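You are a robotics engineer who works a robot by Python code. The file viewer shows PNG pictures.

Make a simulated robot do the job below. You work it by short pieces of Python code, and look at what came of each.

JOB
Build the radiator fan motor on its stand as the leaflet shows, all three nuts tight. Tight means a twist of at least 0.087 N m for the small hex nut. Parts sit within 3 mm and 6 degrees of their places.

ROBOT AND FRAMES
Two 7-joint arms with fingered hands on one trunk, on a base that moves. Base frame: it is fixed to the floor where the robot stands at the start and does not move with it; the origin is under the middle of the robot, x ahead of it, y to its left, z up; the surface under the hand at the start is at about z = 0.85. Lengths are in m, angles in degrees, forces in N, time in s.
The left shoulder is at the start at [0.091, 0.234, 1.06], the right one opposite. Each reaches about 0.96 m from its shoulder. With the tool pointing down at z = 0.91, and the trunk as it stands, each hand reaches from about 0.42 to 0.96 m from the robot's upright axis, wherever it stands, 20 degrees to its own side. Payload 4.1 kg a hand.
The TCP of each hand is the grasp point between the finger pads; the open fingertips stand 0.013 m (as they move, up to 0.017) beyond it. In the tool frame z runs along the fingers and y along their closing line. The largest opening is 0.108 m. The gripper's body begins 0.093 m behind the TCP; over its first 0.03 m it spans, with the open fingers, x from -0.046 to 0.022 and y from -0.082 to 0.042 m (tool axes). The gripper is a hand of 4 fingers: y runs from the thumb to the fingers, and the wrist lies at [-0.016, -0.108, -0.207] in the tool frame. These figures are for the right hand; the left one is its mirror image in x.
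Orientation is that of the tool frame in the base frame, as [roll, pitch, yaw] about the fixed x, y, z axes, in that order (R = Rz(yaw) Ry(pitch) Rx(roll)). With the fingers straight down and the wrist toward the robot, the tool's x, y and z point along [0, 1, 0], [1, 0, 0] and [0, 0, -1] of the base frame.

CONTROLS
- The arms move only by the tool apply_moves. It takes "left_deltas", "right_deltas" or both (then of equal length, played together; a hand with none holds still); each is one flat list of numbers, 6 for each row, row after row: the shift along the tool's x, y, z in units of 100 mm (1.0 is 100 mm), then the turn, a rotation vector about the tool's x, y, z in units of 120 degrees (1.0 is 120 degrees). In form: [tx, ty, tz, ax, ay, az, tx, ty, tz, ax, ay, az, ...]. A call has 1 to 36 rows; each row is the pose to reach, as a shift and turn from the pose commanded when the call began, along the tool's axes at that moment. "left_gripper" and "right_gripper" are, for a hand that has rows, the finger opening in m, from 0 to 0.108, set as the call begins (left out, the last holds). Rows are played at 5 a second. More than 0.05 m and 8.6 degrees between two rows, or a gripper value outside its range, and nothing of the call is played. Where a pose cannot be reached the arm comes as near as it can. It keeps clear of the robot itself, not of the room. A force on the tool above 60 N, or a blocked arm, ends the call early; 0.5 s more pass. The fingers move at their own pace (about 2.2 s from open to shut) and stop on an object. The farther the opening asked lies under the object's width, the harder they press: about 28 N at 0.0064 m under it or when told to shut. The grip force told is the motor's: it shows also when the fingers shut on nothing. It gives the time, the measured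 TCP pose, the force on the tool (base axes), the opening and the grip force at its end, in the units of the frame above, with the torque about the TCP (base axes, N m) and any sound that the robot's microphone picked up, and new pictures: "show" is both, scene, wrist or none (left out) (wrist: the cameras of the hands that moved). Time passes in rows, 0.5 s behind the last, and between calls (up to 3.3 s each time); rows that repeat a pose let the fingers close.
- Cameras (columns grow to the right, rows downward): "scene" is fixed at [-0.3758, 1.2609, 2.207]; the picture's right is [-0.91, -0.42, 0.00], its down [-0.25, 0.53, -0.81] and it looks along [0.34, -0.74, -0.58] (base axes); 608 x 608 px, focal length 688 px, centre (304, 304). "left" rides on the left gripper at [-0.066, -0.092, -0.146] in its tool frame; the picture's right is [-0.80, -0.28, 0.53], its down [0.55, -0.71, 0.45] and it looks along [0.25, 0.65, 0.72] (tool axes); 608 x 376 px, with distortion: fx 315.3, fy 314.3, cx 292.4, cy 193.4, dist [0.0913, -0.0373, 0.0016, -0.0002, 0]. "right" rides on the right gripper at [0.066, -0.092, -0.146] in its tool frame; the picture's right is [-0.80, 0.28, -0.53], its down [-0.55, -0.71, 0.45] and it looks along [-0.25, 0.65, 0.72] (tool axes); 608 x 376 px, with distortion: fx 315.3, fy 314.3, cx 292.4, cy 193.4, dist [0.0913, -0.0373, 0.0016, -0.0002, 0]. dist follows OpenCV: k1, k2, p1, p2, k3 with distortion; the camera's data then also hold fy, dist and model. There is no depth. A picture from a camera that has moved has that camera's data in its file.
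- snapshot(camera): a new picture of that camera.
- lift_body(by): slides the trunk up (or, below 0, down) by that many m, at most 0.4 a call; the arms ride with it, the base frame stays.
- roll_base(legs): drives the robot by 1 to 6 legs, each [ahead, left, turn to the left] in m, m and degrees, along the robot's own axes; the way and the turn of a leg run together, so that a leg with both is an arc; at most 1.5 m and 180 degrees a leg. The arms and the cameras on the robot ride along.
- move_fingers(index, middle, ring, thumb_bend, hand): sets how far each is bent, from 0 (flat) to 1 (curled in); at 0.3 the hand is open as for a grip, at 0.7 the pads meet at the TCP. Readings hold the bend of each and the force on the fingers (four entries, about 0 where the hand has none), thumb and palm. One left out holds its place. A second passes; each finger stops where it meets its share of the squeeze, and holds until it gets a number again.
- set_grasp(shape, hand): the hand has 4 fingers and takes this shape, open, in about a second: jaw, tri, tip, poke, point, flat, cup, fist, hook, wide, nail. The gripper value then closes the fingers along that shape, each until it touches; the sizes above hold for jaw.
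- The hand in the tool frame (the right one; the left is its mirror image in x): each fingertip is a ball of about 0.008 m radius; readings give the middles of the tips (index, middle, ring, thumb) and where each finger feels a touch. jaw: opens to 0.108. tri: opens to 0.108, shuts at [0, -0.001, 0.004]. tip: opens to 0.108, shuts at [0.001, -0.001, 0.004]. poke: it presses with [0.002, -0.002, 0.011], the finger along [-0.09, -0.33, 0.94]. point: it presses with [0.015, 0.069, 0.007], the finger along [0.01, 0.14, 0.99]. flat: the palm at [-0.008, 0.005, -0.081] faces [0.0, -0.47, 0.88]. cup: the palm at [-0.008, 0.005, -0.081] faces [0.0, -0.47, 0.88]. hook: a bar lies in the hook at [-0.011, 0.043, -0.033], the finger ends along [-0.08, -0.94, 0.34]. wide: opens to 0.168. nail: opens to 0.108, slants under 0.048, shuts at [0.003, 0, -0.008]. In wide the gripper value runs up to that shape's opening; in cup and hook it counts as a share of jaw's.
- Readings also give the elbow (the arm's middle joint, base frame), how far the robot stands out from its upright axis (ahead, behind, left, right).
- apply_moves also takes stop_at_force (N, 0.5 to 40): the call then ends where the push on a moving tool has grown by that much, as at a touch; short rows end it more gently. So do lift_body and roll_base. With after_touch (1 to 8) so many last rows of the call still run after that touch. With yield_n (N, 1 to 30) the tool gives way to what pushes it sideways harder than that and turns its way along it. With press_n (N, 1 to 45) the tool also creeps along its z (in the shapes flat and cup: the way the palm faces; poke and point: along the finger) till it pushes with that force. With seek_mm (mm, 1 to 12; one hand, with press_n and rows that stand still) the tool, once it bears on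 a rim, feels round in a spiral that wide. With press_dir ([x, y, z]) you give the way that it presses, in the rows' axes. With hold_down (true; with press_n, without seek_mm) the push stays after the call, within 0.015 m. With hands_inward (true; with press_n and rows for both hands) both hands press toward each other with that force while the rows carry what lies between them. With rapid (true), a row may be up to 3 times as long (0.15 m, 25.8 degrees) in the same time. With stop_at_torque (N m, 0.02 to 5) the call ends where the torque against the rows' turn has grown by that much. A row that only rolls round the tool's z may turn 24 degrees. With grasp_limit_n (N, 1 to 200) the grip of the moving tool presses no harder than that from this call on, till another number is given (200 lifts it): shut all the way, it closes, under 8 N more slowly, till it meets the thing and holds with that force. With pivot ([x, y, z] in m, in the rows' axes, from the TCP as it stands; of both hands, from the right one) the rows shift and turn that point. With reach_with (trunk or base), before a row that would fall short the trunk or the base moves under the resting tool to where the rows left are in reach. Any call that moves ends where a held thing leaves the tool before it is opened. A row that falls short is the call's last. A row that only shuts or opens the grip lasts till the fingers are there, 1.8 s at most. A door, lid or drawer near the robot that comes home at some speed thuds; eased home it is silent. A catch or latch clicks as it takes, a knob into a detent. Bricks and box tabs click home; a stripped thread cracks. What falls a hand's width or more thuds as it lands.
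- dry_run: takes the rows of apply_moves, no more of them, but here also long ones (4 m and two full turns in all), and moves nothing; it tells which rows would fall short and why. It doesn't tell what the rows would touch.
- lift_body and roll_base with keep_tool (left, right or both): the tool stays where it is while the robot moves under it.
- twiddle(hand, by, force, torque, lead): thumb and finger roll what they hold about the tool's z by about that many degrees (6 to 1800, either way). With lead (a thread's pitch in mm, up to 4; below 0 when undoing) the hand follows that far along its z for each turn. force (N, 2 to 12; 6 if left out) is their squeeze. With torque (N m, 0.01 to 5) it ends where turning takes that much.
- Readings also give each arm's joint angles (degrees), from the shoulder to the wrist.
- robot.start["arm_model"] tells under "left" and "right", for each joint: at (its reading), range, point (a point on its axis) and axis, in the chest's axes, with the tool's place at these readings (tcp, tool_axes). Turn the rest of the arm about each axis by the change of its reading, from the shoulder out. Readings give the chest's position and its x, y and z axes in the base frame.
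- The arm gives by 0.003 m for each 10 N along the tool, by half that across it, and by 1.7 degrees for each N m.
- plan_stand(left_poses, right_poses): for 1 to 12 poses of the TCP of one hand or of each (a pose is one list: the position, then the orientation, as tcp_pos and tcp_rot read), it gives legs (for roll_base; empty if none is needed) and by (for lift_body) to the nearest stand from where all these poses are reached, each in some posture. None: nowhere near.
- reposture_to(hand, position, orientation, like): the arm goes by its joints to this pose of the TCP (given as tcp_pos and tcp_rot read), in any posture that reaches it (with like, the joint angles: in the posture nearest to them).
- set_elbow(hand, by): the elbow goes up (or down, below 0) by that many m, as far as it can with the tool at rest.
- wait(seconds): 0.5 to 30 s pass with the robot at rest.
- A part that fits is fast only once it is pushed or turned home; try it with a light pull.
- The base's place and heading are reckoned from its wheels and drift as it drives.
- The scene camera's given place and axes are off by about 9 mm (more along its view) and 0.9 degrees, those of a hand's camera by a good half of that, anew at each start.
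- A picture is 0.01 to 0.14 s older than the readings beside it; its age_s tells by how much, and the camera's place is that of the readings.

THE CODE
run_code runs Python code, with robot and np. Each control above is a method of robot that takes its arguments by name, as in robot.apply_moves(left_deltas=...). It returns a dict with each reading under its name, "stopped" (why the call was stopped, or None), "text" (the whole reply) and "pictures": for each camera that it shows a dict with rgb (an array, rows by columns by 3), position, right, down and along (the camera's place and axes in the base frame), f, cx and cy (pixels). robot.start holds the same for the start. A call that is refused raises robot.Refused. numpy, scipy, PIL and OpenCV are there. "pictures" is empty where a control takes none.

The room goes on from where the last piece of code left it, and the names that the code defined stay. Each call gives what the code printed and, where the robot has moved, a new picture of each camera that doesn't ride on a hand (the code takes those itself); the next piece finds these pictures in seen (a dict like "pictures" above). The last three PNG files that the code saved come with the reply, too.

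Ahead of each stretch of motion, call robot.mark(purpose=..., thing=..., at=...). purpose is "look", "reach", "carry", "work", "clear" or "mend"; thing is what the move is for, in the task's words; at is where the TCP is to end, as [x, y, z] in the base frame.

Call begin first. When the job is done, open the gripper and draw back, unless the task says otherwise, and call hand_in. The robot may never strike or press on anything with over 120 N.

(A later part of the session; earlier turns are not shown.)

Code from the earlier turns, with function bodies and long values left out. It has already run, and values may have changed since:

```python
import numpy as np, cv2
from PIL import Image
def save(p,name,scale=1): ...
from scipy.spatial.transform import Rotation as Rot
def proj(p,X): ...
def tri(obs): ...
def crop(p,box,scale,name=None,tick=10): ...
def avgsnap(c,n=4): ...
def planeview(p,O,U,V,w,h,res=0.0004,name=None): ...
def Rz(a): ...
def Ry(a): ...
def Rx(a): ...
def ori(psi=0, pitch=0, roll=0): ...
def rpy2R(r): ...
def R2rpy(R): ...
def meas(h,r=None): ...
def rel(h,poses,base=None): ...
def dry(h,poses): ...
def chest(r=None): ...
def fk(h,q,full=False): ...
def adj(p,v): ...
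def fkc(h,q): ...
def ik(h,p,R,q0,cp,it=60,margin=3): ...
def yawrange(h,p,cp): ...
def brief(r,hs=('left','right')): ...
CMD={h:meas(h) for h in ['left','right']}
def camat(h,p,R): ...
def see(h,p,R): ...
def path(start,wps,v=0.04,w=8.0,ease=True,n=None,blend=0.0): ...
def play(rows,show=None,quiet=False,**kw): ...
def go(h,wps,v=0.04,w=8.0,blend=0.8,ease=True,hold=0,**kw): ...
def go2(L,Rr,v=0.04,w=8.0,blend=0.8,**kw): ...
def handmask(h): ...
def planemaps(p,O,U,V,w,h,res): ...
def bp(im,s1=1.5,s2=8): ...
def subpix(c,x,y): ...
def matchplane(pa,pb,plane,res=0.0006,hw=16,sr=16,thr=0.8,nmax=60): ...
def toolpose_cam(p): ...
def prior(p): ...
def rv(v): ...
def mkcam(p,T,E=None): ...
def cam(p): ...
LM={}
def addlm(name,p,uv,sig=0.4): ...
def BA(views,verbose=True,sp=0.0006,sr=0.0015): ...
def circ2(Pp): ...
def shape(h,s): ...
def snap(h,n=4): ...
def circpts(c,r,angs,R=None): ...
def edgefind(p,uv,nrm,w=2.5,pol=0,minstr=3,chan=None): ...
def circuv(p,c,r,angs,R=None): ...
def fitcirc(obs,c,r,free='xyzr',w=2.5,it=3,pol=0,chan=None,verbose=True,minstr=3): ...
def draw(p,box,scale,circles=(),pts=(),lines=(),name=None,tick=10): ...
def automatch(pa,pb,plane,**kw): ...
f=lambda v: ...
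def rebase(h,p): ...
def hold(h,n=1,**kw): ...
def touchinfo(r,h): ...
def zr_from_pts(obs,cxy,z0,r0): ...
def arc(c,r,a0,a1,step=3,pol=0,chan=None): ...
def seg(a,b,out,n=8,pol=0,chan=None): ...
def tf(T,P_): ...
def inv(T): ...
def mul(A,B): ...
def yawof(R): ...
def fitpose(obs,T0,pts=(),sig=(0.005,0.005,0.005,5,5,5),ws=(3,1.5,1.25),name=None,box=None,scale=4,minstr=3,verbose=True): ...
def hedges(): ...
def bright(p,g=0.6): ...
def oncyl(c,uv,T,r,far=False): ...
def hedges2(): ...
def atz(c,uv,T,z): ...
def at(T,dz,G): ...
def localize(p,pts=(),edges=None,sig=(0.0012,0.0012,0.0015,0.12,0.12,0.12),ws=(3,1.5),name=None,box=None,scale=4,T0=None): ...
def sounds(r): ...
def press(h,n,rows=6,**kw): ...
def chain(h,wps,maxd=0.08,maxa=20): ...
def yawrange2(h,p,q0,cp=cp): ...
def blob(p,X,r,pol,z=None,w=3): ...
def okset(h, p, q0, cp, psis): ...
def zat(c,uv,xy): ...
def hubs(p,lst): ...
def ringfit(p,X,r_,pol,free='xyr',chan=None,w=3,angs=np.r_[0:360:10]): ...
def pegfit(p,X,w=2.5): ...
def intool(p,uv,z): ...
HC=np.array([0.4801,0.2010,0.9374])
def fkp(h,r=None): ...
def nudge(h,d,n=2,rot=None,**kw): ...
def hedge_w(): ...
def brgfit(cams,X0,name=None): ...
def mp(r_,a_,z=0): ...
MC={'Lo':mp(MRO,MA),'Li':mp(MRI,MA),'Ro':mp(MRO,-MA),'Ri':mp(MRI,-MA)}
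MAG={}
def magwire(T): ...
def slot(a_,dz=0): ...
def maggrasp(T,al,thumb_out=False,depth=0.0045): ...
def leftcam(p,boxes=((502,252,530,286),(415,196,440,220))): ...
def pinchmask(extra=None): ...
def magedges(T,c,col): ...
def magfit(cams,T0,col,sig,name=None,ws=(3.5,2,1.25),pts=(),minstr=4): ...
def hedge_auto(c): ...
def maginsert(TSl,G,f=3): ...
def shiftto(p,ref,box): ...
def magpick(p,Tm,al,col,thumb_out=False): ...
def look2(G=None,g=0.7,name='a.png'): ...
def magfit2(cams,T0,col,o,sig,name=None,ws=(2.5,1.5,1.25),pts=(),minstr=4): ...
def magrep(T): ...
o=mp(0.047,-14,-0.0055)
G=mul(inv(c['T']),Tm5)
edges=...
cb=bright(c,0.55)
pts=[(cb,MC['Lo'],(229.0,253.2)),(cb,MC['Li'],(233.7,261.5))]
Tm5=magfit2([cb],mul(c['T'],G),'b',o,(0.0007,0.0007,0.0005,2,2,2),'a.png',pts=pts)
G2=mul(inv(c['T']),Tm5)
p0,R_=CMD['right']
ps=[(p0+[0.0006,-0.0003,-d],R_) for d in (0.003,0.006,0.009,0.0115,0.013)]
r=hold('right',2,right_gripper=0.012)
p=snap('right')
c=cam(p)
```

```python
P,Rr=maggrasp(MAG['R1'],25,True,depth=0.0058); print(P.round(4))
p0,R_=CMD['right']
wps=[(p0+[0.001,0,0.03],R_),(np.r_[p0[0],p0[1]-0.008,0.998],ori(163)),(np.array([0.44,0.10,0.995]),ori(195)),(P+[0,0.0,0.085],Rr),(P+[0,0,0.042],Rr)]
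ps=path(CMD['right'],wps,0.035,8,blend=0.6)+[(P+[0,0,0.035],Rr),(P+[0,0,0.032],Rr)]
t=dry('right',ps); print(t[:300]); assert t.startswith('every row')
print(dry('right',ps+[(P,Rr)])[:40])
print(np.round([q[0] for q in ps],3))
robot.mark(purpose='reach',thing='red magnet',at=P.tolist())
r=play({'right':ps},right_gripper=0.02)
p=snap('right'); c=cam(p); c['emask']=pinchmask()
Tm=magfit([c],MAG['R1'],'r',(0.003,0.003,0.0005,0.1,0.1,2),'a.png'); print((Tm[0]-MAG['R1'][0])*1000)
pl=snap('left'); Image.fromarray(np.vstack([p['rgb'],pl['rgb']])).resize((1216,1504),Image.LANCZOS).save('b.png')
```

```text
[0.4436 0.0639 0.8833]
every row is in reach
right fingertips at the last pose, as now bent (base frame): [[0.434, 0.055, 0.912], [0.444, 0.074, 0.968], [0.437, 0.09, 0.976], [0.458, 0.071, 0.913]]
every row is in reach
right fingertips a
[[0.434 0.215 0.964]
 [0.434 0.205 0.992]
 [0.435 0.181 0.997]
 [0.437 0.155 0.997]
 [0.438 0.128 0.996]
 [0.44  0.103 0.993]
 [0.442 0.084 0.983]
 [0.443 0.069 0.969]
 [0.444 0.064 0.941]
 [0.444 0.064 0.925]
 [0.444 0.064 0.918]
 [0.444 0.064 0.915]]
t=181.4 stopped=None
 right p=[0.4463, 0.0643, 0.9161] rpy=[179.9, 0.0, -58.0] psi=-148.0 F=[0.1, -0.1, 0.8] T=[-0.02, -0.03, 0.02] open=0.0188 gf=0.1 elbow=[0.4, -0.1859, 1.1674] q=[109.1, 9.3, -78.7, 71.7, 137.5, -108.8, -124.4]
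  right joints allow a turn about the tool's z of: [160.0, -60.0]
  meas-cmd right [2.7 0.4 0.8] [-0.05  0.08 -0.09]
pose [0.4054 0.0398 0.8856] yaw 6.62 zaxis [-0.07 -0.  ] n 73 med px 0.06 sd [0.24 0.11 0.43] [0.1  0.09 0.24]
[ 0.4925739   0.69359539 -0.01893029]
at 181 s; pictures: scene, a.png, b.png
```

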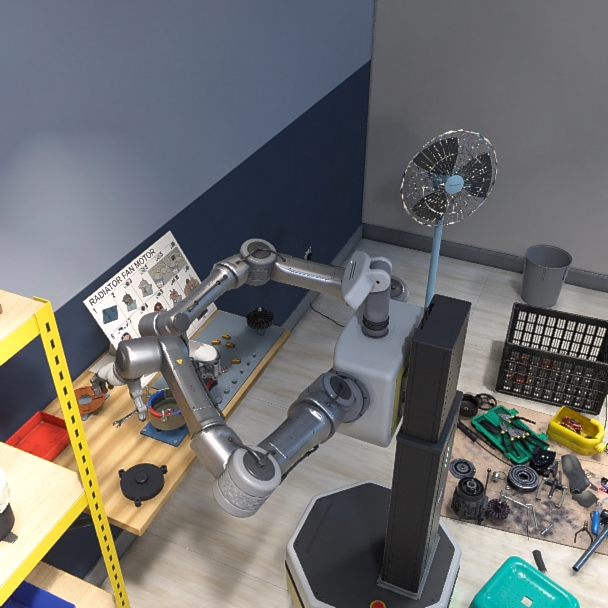

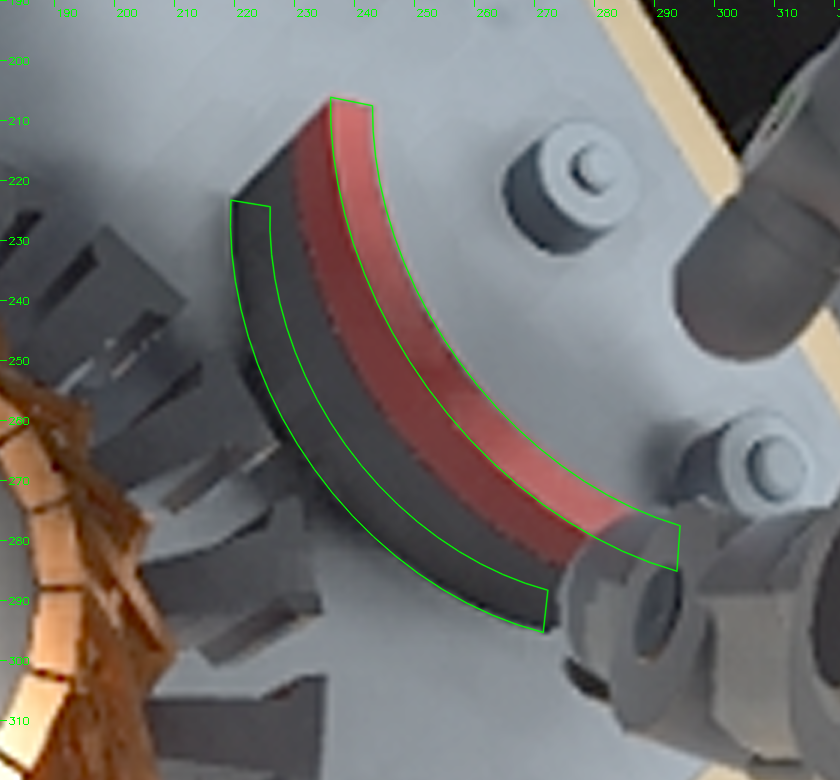

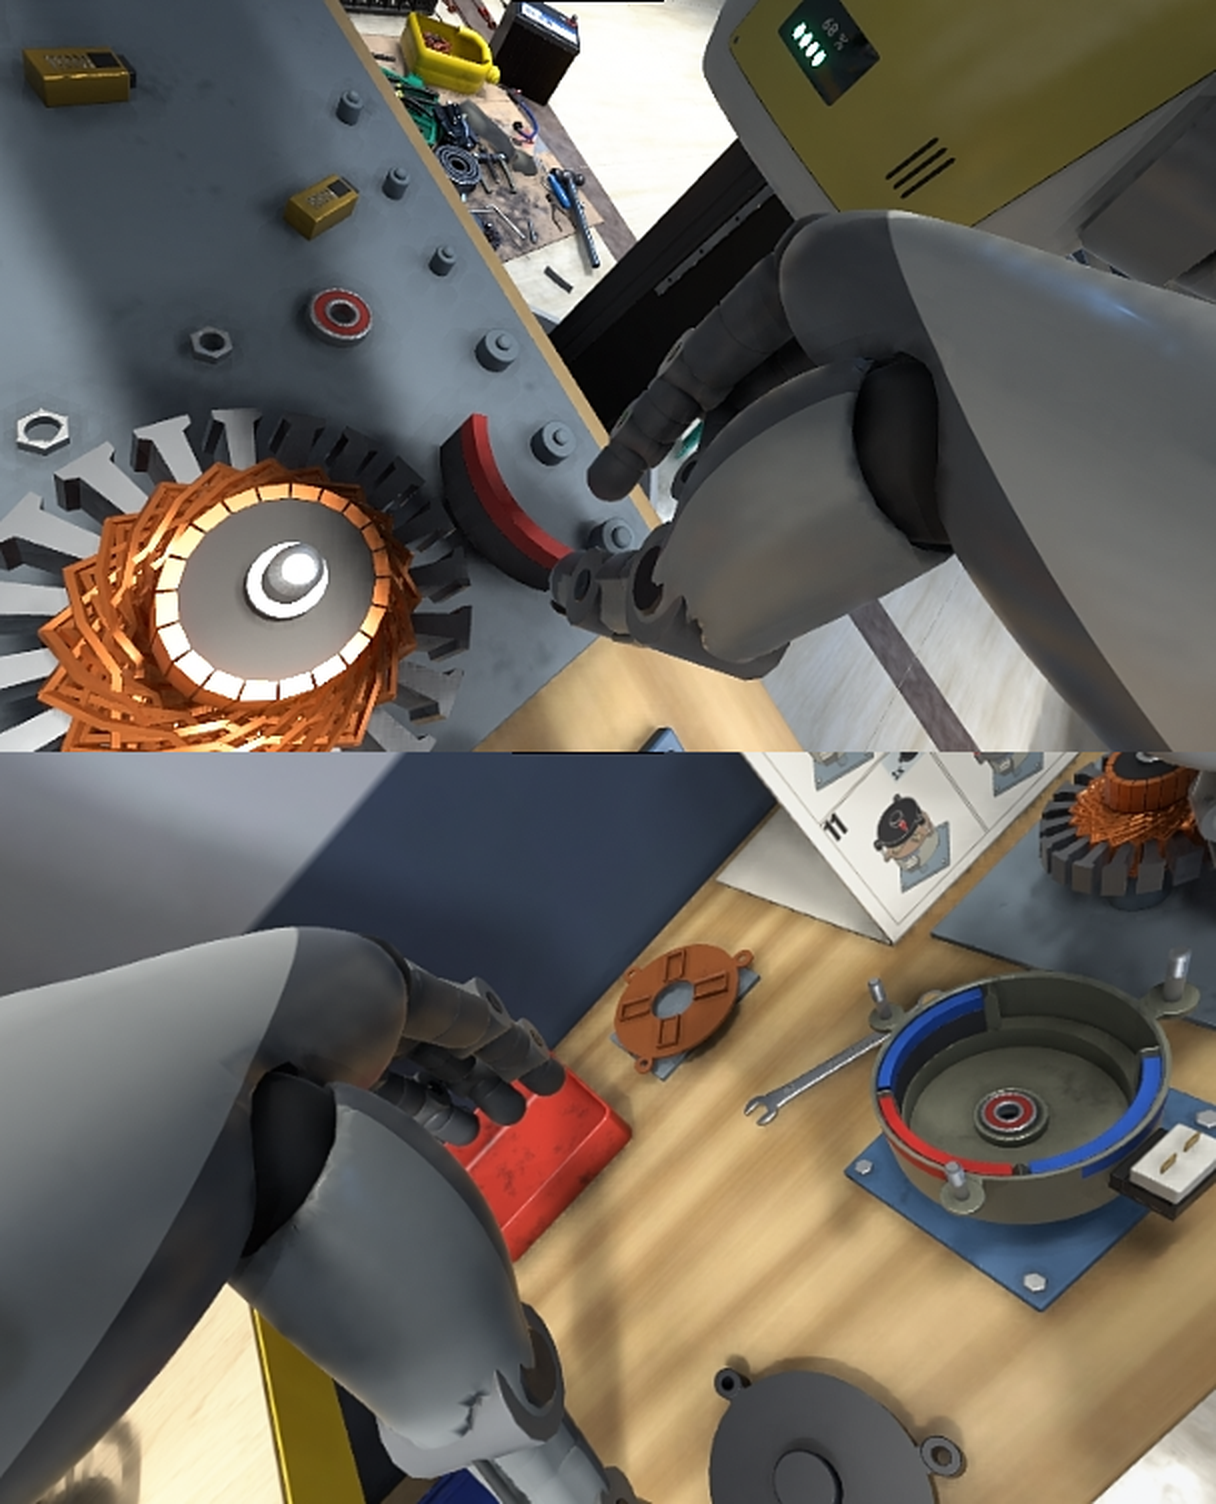

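```python
RV1=p
rebase('right',p)
P,Rr=maggrasp(Tm,24,True,depth=0.0062); print(P.round(4))
r=go('right',[(P+[0,0,0.012],Rr),(P,Rr)],v=0.011)
p=snap('right'); c=cam(p); c['emask']=pinchmask(); RV2=p
Tm2=magfit([c],Tm,'r',(0.003,0.003,0.001,0.1,0.1,2),'a.png')
P2,_=maggrasp(Tm2,24,True,depth=0.0062); e=P2-c['T'][0]; print('err',(e*1000).round(1)); save(p,'b.png',2)
```

```text
rebase right [ 2.4 -0.2  0.6] [ 0.03  0.08 -0.06]
[0.4447 0.0636 0.8829]
t=182.7 stopped=None
 right p=[0.4433, 0.0608, 0.8834] rpy=[179.7, 0.0, -59.0] psi=-149.0 F=[0.9, -0.3, 0.0] T=[0.04, 0.0, -0.01] open=0.0188 gf=0.0 elbow=[0.4079, -0.1863, 1.1477] q=[106.1, 8.6, -79.7, 73.1, 135.2, -106.4, -123.4]
  right joints allow a turn about the tool's z of: [150.0, -60.0]
  meas-cmd right [-1.4 -2.8  0.5] [-0.15  0.26  0.38]
pose [0.4046 0.0394 0.8857] yaw 6.55 zaxis [-0.07 -0.  ] n 53 med px 0.08 sd [0.46 0.18 0.65] [0.1  0.09 0.31]
err [ 0.1  0.9 -0.4]
at 183 s; pictures: scene, a.png, b.png
```

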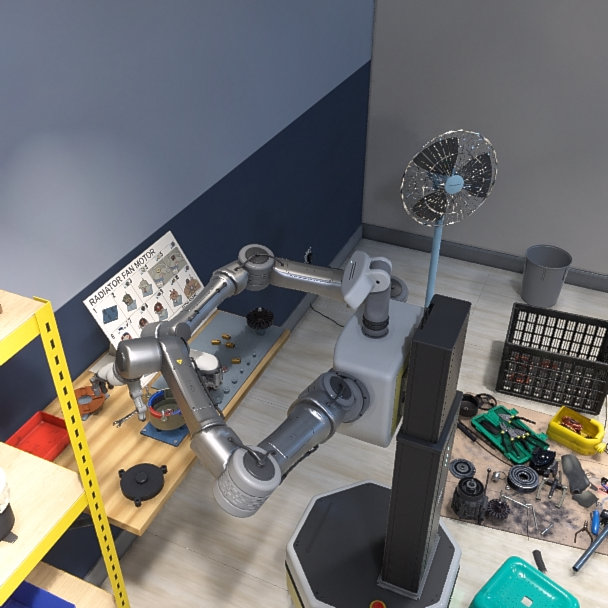

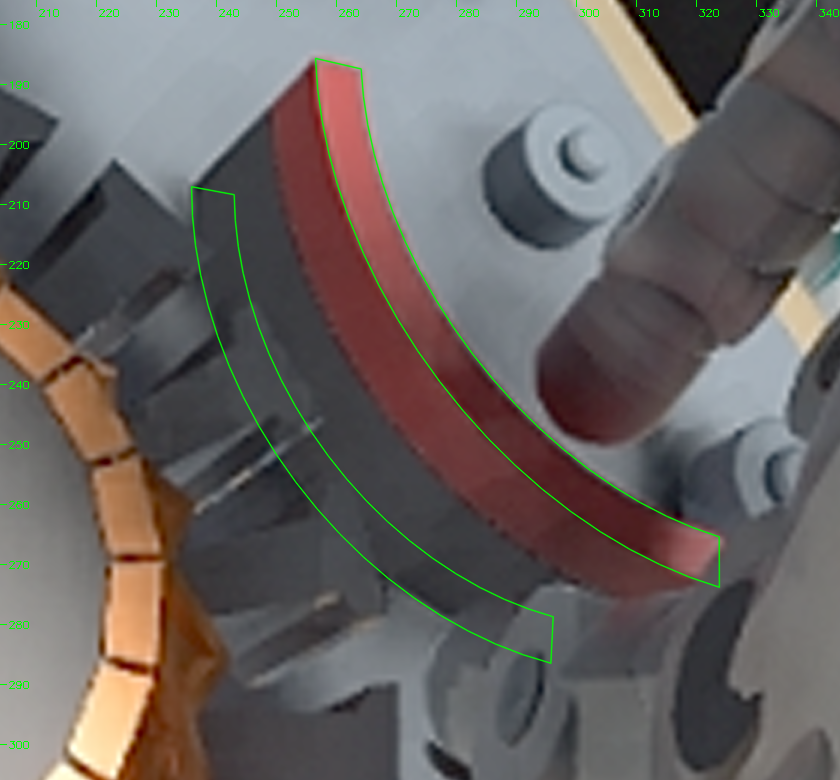

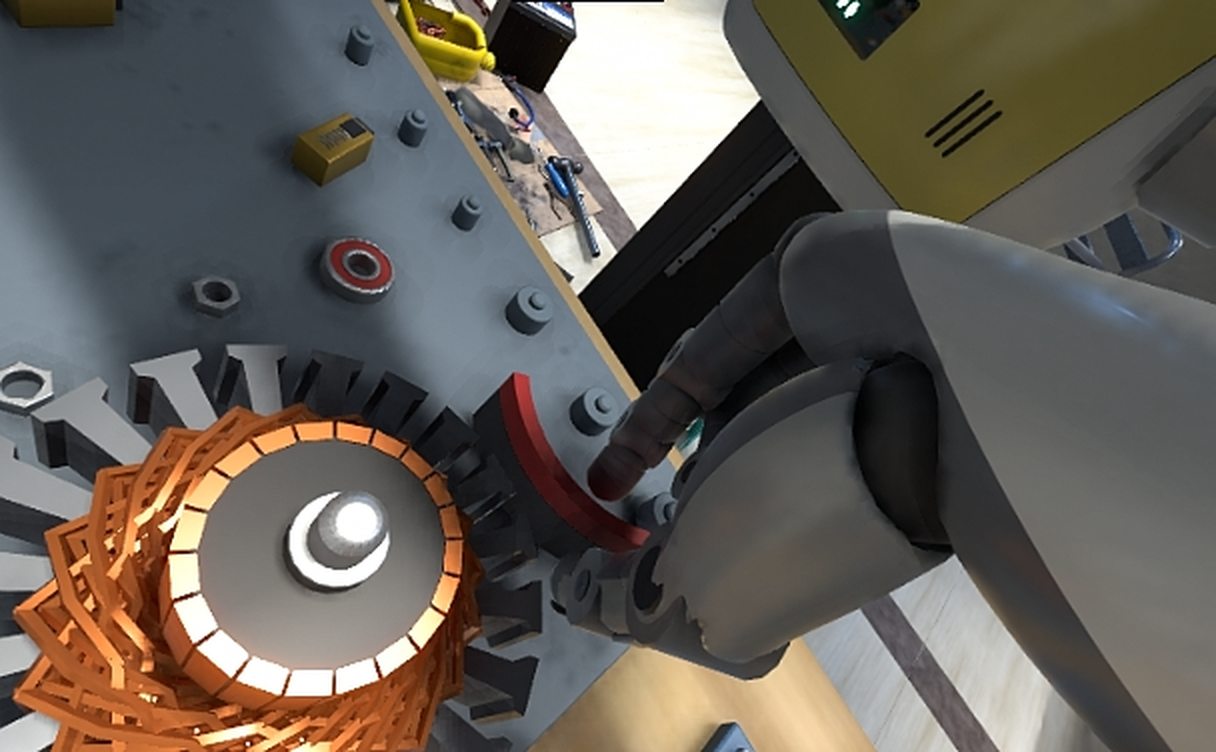

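```python
r=hold('right',1,right_gripper=0.0,grasp_limit_n=17); touchinfo(r,'right')
TSl=slot(-90); G=mul(inv(c['T']),Tm2)
robot.mark(purpose='carry',thing='red magnet',at=at(TSl,0.0105,G)[0].tolist())
p0,R_=CMD['right']
r=go('right',[(p0+[0,0,0.02],R_)],v=0.012)
p=snap('right'); c=cam(p); cb=bright(c,0.6); cb['emask']=pinchmask()
o=mp(0.047,24,-0.006)
Tm4=magfit2([cb],mul(c['T'],G),'r',o,(0.001,0.001,0.0007,3,3,4),'a.png',ws=(5,3,1.5,1.25))
G=mul(inv(c['T']),Tm4); print(G[0].round(4),Rot.from_matrix(G[1]).as_euler('xyz',degrees=True).round(1))
```

```text
t=184.4 stopped=None
 right p=[0.4433, 0.0607, 0.8836] rpy=[179.7, 0.0, -59.0] psi=-149.0 F=[-0.3, 0.2, 0.7] T=[0.0, 0.03, 0.0] open=0.0029 gf=16.1 elbow=[0.4084, -0.192, 1.148] q=[106.1, 8.7, -79.7, 73.1, 135.2, -106.4, -123.4]
  left_mean force: [-0.2, 0.11, 0.11]
  right_mean force: [-0.07, -0.1, 0.31]
  right_touch: [[0.0032, 0.0034, 0.0043], None, None, [0.0003, -0.0014, 0.003]]
  right joints allow a turn about the tool's z of: [150.0, -60.0]
  meas-cmd right [-1.4 -2.9  0.7] [-0.15  0.26  0.38]
 tips [[0.002, 0.0083, 0.0039], [-0.0107, -0.0033, -0.0571], [-0.0269, -0.0064, -0.0666], [0.0013, -0.007, 0.003]] ff [15.4, 0.0, 0.1, 0.0, 15.3, 0.1] bend [0.7, 0.97, 0.99, 0.71]
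t=185.5 stopped=None
 right p=[0.4418, 0.0634, 0.9038] rpy=[179.8, 0.0, -59.0] psi=-149.0 F=[-0.7, -0.2, -1.4] T=[0.02, 0.02, 0.0] open=0.0027 gf=17.2 elbow=[0.4074, -0.1871, 1.1634] q=[108.0, 9.3, -79.1, 72.7, 137.0, -107.5, -123.3]
  right_touch: [[0.0015, 0.0032, 0.0042], None, None, [0.0011, 0.0, 0.0029]]
  right joints allow a turn about the tool's z of: [160.0, -60.0]
  meas-cmd right [-2.9 -0.2  0.9] [-0.1   0.17  0.38]
pose [0.4423 0.0638 0.9008] yaw 17.95 zaxis [-5.18  9.28] n 35 med px 0.23 sd [0.4  0.21 0.64] [0.61 0.34 0.48]
[ 0.007   0.0459 -0.0043] [169.5   2.3 -77. ]
at 186 s; pictures: scene, a.png
```

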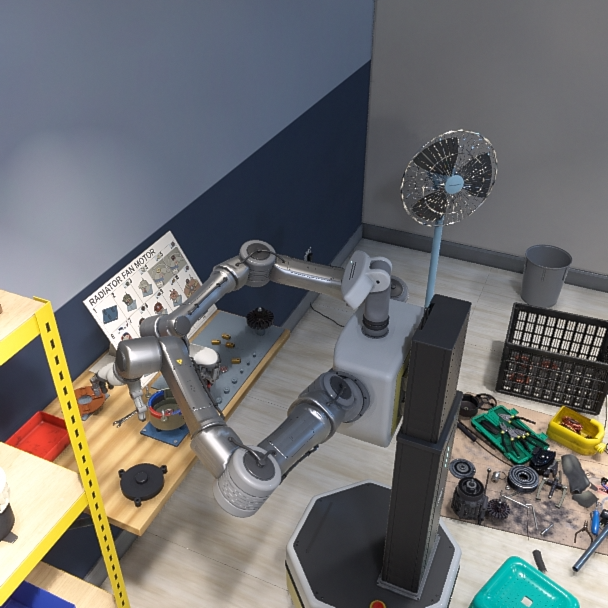

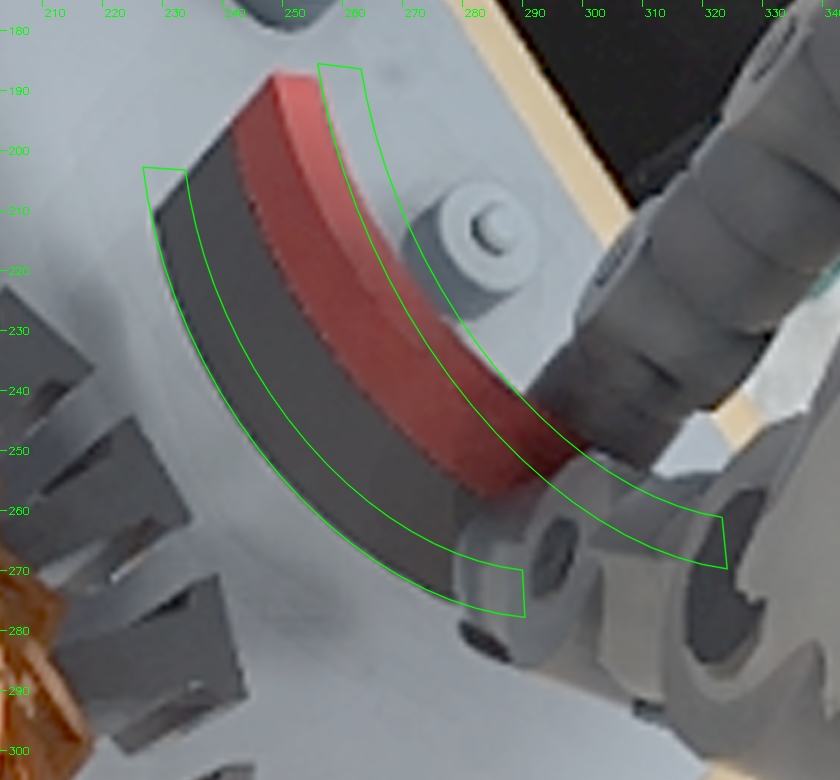

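```python
G0=mul(inv(cam(RV2)['T']),Tm2); Rm=c['T'][1]@G0[1]; pin=np.array([0.0013,0.0012,0.0036]); T0=(tf(c['T'],pin)[0]-Rm@o,Rm)
pts=[(cb,MC['Ro'],(248.5,187.2)),(cb,MC['Ri'],(256.0,187.7)),(cb,MC['Rob'],(228.2,211.0))]
Tm4=magfit2([cb],T0,'r',o,(0.001,0.001,0.0007,4,4,6),'a.png',pts=pts)
G=mul(inv(c['T']),Tm4); print(G[0].round(4),Rot.from_matrix(G[1]).as_euler('xyz',degrees=True).round(1))
Ph,Rh=at((TSl[0]-TSl[1][:,0]*0.0015,TSl[1]),0.036,G); print(Ph.round(4),yawof(Rh)-90+360, Rh[:,2])
```

```text
pose [0.4409 0.0625 0.9007] yaw 14.16 zaxis [-2.04 -2.62] n 67 med px 0.08 sd [0.36 0.18 0.6 ] [0.33 0.26 0.37]
[0.006  0.0485 0.0003] [-177.9    2.8  -73.2]
[0.4994 0.1576 0.9708] 106.21146128001723 [-0.03531452  0.04917364 -0.99816574]
at 186 s; pictures: a.png
```

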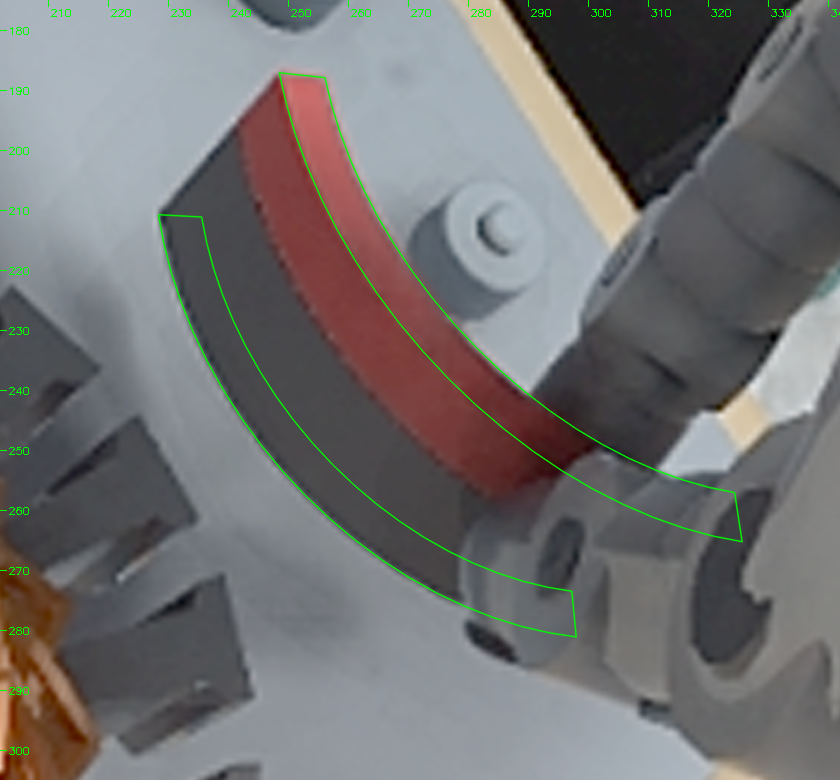

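```python
p0,R_=CMD['right']
wps=[(p0+[0,0,0.06],R_),(p0+[0.004,0.008,0.105],Rz(-18)@R_),(np.r_[Ph[0]-0.004,Ph[1]-0.008,1.008],Rz(10)@Rh),(np.r_[Ph[:2],1.0],Rh),(Ph+[0,0,0.012],Rh)]
ps=path(CMD['right'],wps,0.035,8.0,blend=0.6)+[(Ph+[0,0,0.005],Rh),(Ph,Rh)]
t=dry('right',ps); print(len(ps),t[:200]); assert t.startswith('every row')
print(np.round([np.r_[q[0],yawof(q[1])] for q in ps],3))
r=play({'right':ps}); touchinfo(r,'right')
p,pl,c,cl=look2(G)
```

```text
19 every row is in reach
right fingertips at the last pose, as now bent (base frame): [[0.494, 0.165, 0.968], [0.511, 0.155, 1.034], [0.528, 0.158, 1.041], [0.499, 0.151, 0.968]]
[[ 4.45000e-01  6.40000e-02  9.21000e-01 -5.93810e+01]
 [ 4.45000e-01  6.40000e-02  9.54000e-01 -5.93810e+01]
 [ 4.46000e-01  6.60000e-02  9.77000e-01 -6.51360e+01]
 [ 4.48000e-01  7.00000e-02  9.96000e-01 -7.27710e+01]
 [ 4.51000e-01  7.50000e-02  1.00700e+00 -8.04030e+01]
 [ 4.55000e-01  8.20000e-02  1.00800e+00 -8.80290e+01]
 [ 4.60000e-01  9.00000e-02  1.00800e+00 -9.56560e+01]
 [ 4.65000e-01  9.80000e-02  1.00800e+00 -1.03283e+02]
 [ 4.69000e-01  1.06000e-01  1.00800e+00 -1.10910e+02]
 [ 4.74000e-01  1.14000e-01  1.00800e+00 -1.18536e+02]
 [ 4.79000e-01  1.21000e-01  1.00800e+00 -1.26161e+02]
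 [ 4.83000e-01  1.29000e-01  1.00800e+00 -1.33785e+02]
 [ 4.88000e-01  1.37000e-01  1.00800e+00 -1.41408e+02]
 [ 4.92000e-01  1.45000e-01  1.00800e+00 -1.49031e+02]
 [ 4.96000e-01  1.52000e-01  1.00500e+00 -1.56658e+02]
 [ 4.99000e-01  1.57000e-01  9.95000e-01 -1.63789e+02]
 [ 4.99000e-01  1.58000e-01  9.83000e-01 -1.63789e+02]
 [ 4.99000e-01  1.58000e-01  9.76000e-01 -1.63789e+02]
 [ 4.99000e-01  1.58000e-01  9.71000e-01 -1.63789e+02]]
t=189.8 stopped=None
 right p=[0.4996, 0.1574, 0.9712] rpy=[177.0, -1.1, -163.6] psi=106.3 F=[0.1, 0.0, -0.2] T=[-0.01, 0.0, 0.02] open=0.0017 gf=17.3 elbow=[0.4025, -0.2615, 1.2104] q=[111.5, 22.4, -81.6, 81.7, 135.1, -51.0, -34.1]
  right_touch: [[0.0013, 0.0043, 0.0025], None, None, [0.0006, -0.0009, 0.0029]]
  right joints allow a turn about the tool's z of: [60.0, -60.0]
  meas-cmd right [ 0.2 -0.2  0.4] [-0.24 -0.13  0.19]
 tips [[0.001, 0.0079, 0.0033], [-0.0099, -0.0027, -0.0635], [-0.0277, -0.0037, -0.0709], [0.0013, -0.007, 0.003]] ff [15.8, 0.0, 0.0, 0.0, 14.8, 0.2] bend [0.7, 1.0, 1.0, 0.7]
left shift [1.22 0.27] [0.96, 0.98]
at 190 s; pictures: scene, a.png
```

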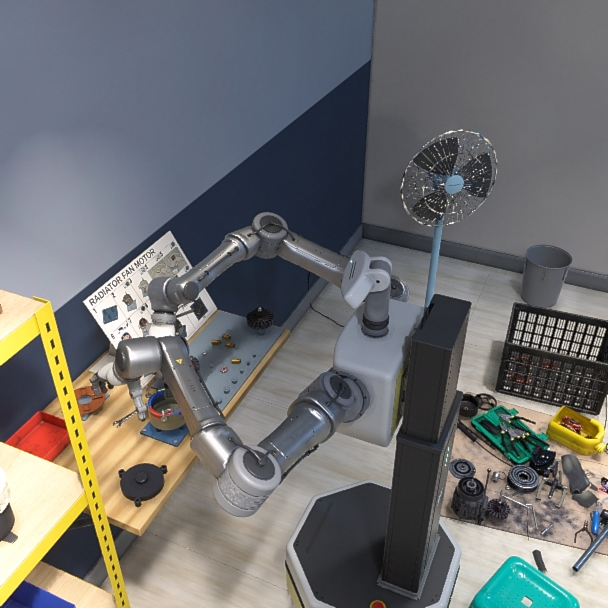

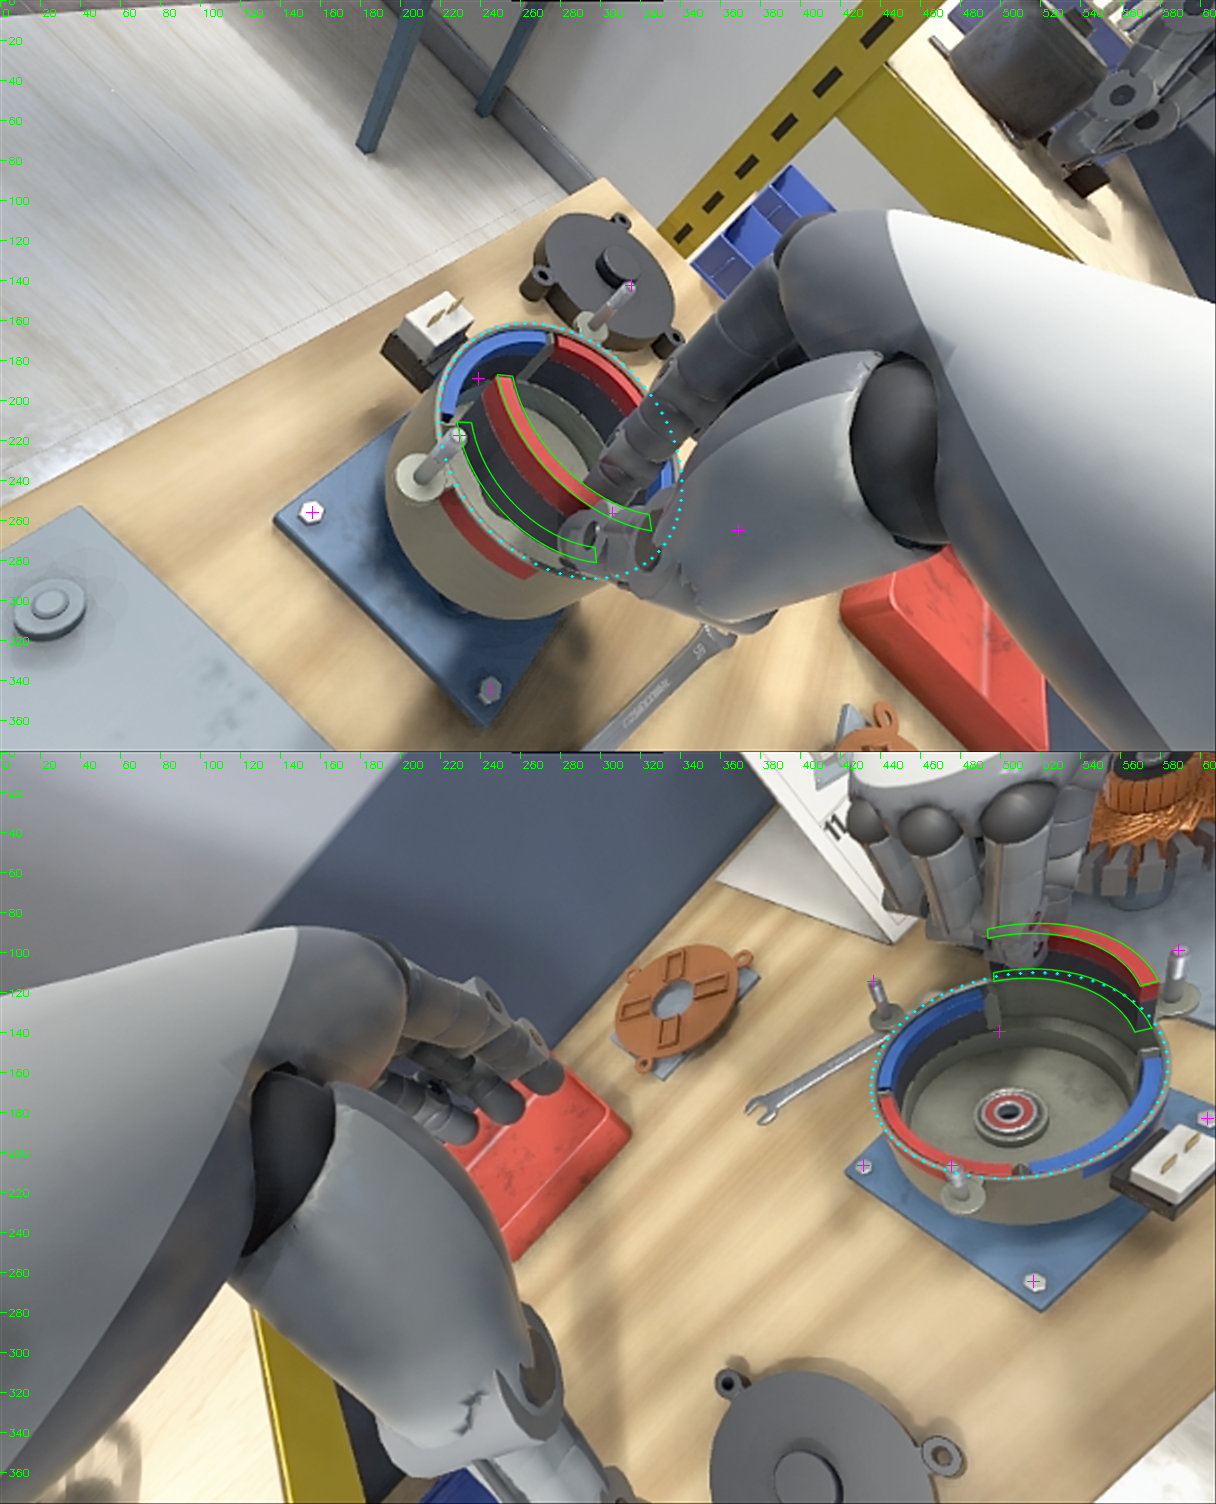

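```python
def patches(p,uvs,w=12,s=12,name='a.png',g=1.0,marks=None):
    ims=[]
    for u in uvs:
        u=np.round(u).astype(int); ims.append(crop(bright(p,g),(u[0]-w,u[1]-w,u[0]+w,u[1]+w),s,None,5))
    Image.fromarray(np.hstack(ims)).save(name)
ks=['sR','sL','bFR','bBR']
patches(p,[proj(c,LM[k]['X'])[0] for k in ks]); print([proj(c,LM[k]['X'])[0].round(1) for k in ks])
Image.fromarray(np.hstack([crop(bright(p,0.6),(200,160,340,300),6),crop(bright(pl,0.6),(468,50,608,190),6)])).save('b.png')
```

```text
[array([229.7, 217.9]), array([315.8, 142.5]), array([156.4, 256.1]), array([245.5, 344.9])]
at 190 s; pictures: a.png, b.png
```

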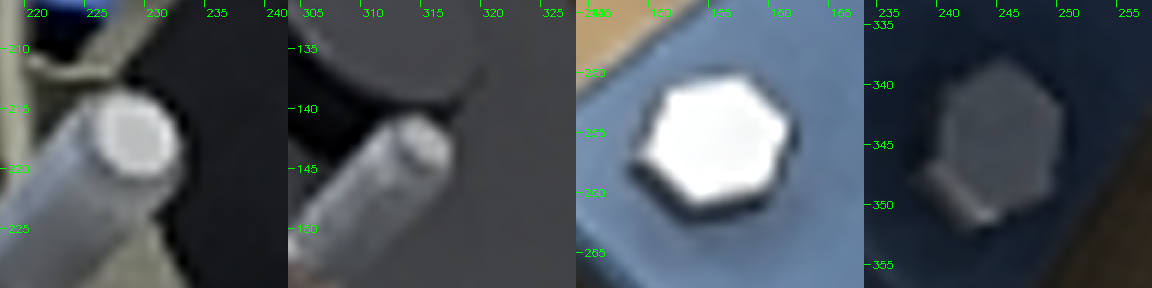

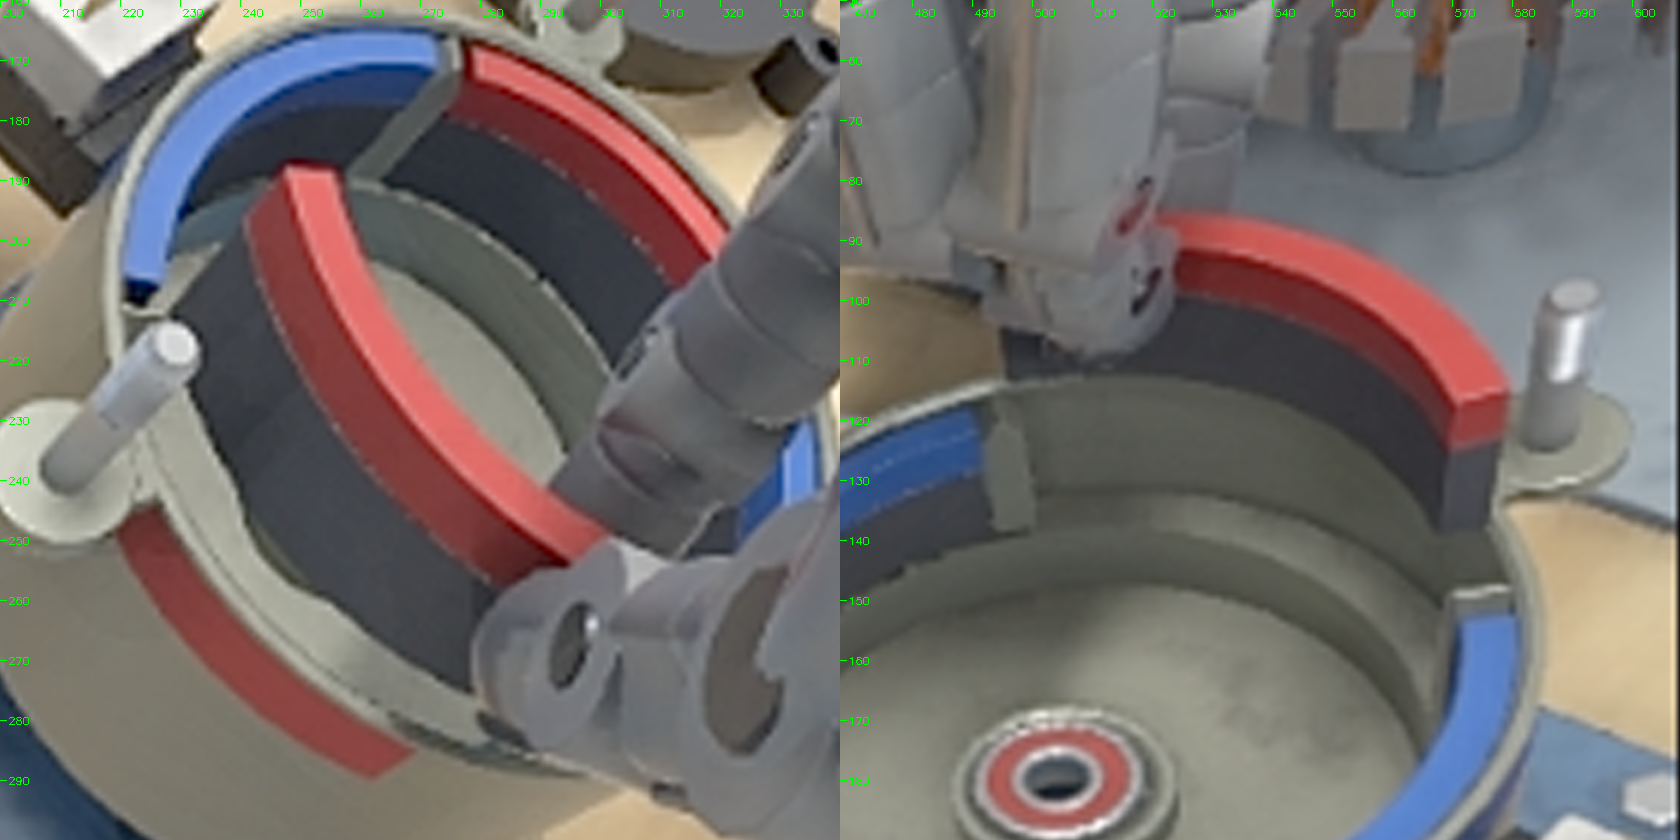

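```python
c=localize(p,pts=[('sR',(229.2,217.3)),('sL',(315.4,142.9)),('bFR',(155.7,255.6)),('bBR',(245.4,344.3))],edges=[arc(HC,0.0518,90,215,3,0)])
cb=bright(c,0.6); cb['emask']=pinchmask(); clb=bright(cl,0.6)
m=np.full((376,608),255,np.uint8); m[:110,:525]=0; clb['emask']=m
pts=[(cb,MC['Ro'],(247.5,187.7)),(cb,MC['Ri'],(255.3,188.2)),(clb,MC['Ro'],(579,115)),(clb,MC['Ri'],(570.5,116.8)),(clb,MC['Rib'],(568,138.3))]
Tm5=magfit2([cb,clb],mul(c['T'],G),'r',o,(0.001,0.001,0.001,2,2,3),'a.png',pts=pts); magrep(Tm5)
G=mul(inv(c['T']),Tm5); print(G[0].round(4),Rot.from_matrix(G[1]).as_euler('xyz',degrees=True).round(1))
d=Tm5[0]-(TSl[0]+[0,0,0.036]); print(d*1000)
if np.linalg.norm(d[:2])<0.004:
    rebase('right',p)
    r=maginsert(TSl,G,4)
    p=snap('right'); pl=snap('left'); c=cam(p); cl=leftcam(pl)
    Image.fromarray(np.hstack([crop(bright(p,0.6),(200,150,350,300),6),crop(bright(pl,0.6),(458,50,608,200),6)])).save('b.png')
```

```text
localize d [ 1.2 -0.9  3.5] [0.16 0.01 0.06] res [[-2.5, 0.9], [-2.7, 1.1], [-0.9, 0.5], [-2.5, -0.2]]
pose [0.4985 0.1595 0.9692] yaw -91.14 zaxis [0.43 0.98] n 140 med px 0.27 sd [0.1  0.09 0.09] [0.15 0.16 0.19]
yaw -91.14386817915523 tilt [0.43 0.98]
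Lob r 0.0484 a -49.9 z 0.0078
mid r 0.0481 a -91.2 z 0.0082
Rob r 0.0485 a -132.5 z 0.0083
[0.0066 0.0502 0.0033] [-178.4    3.6  -72.4]
[0.18727446 1.91104898 1.18629568]
rebase right [ 1.4 -1.1  4.3] [-0.12 -0.1   0.17]
t=192.1 stopped=None
 right p=[0.4998, 0.1562, 0.9451] rpy=[175.8, -0.4, -163.2] psi=106.8 F=[-0.7, 0.7, 2.5] T=[-0.02, -0.02, -0.02] open=0.0022 gf=16.7 elbow=[0.4105, -0.2703, 1.2001] q=[109.1, 22.7, -82.4, 84.1, 133.1, -47.8, -34.8]
  right_touch: [[0.0019, 0.0035, 0.0031], None, None, [0.0005, -0.002, 0.0051]]
  right joints allow a turn about the tool's z of: [50.0, -60.0]
  meas-cmd right [-1.3  1.4 -2.6] [ 0.25  0.07 -0.14]
 tips [[0.0019, 0.0081, 0.0041], [-0.0099, -0.0027, -0.0635], [-0.0277, -0.0037, -0.0709], [0.0013, -0.007, 0.003]] ff [16.0, 0.0, 0.0, 0.0, 17.0, 0.0] bend [0.7, 1.0, 1.0, 0.71]
left shift [0.68 0.02] [0.99, 0.97]
at 192 s; pictures: scene, a.png, b.png
```

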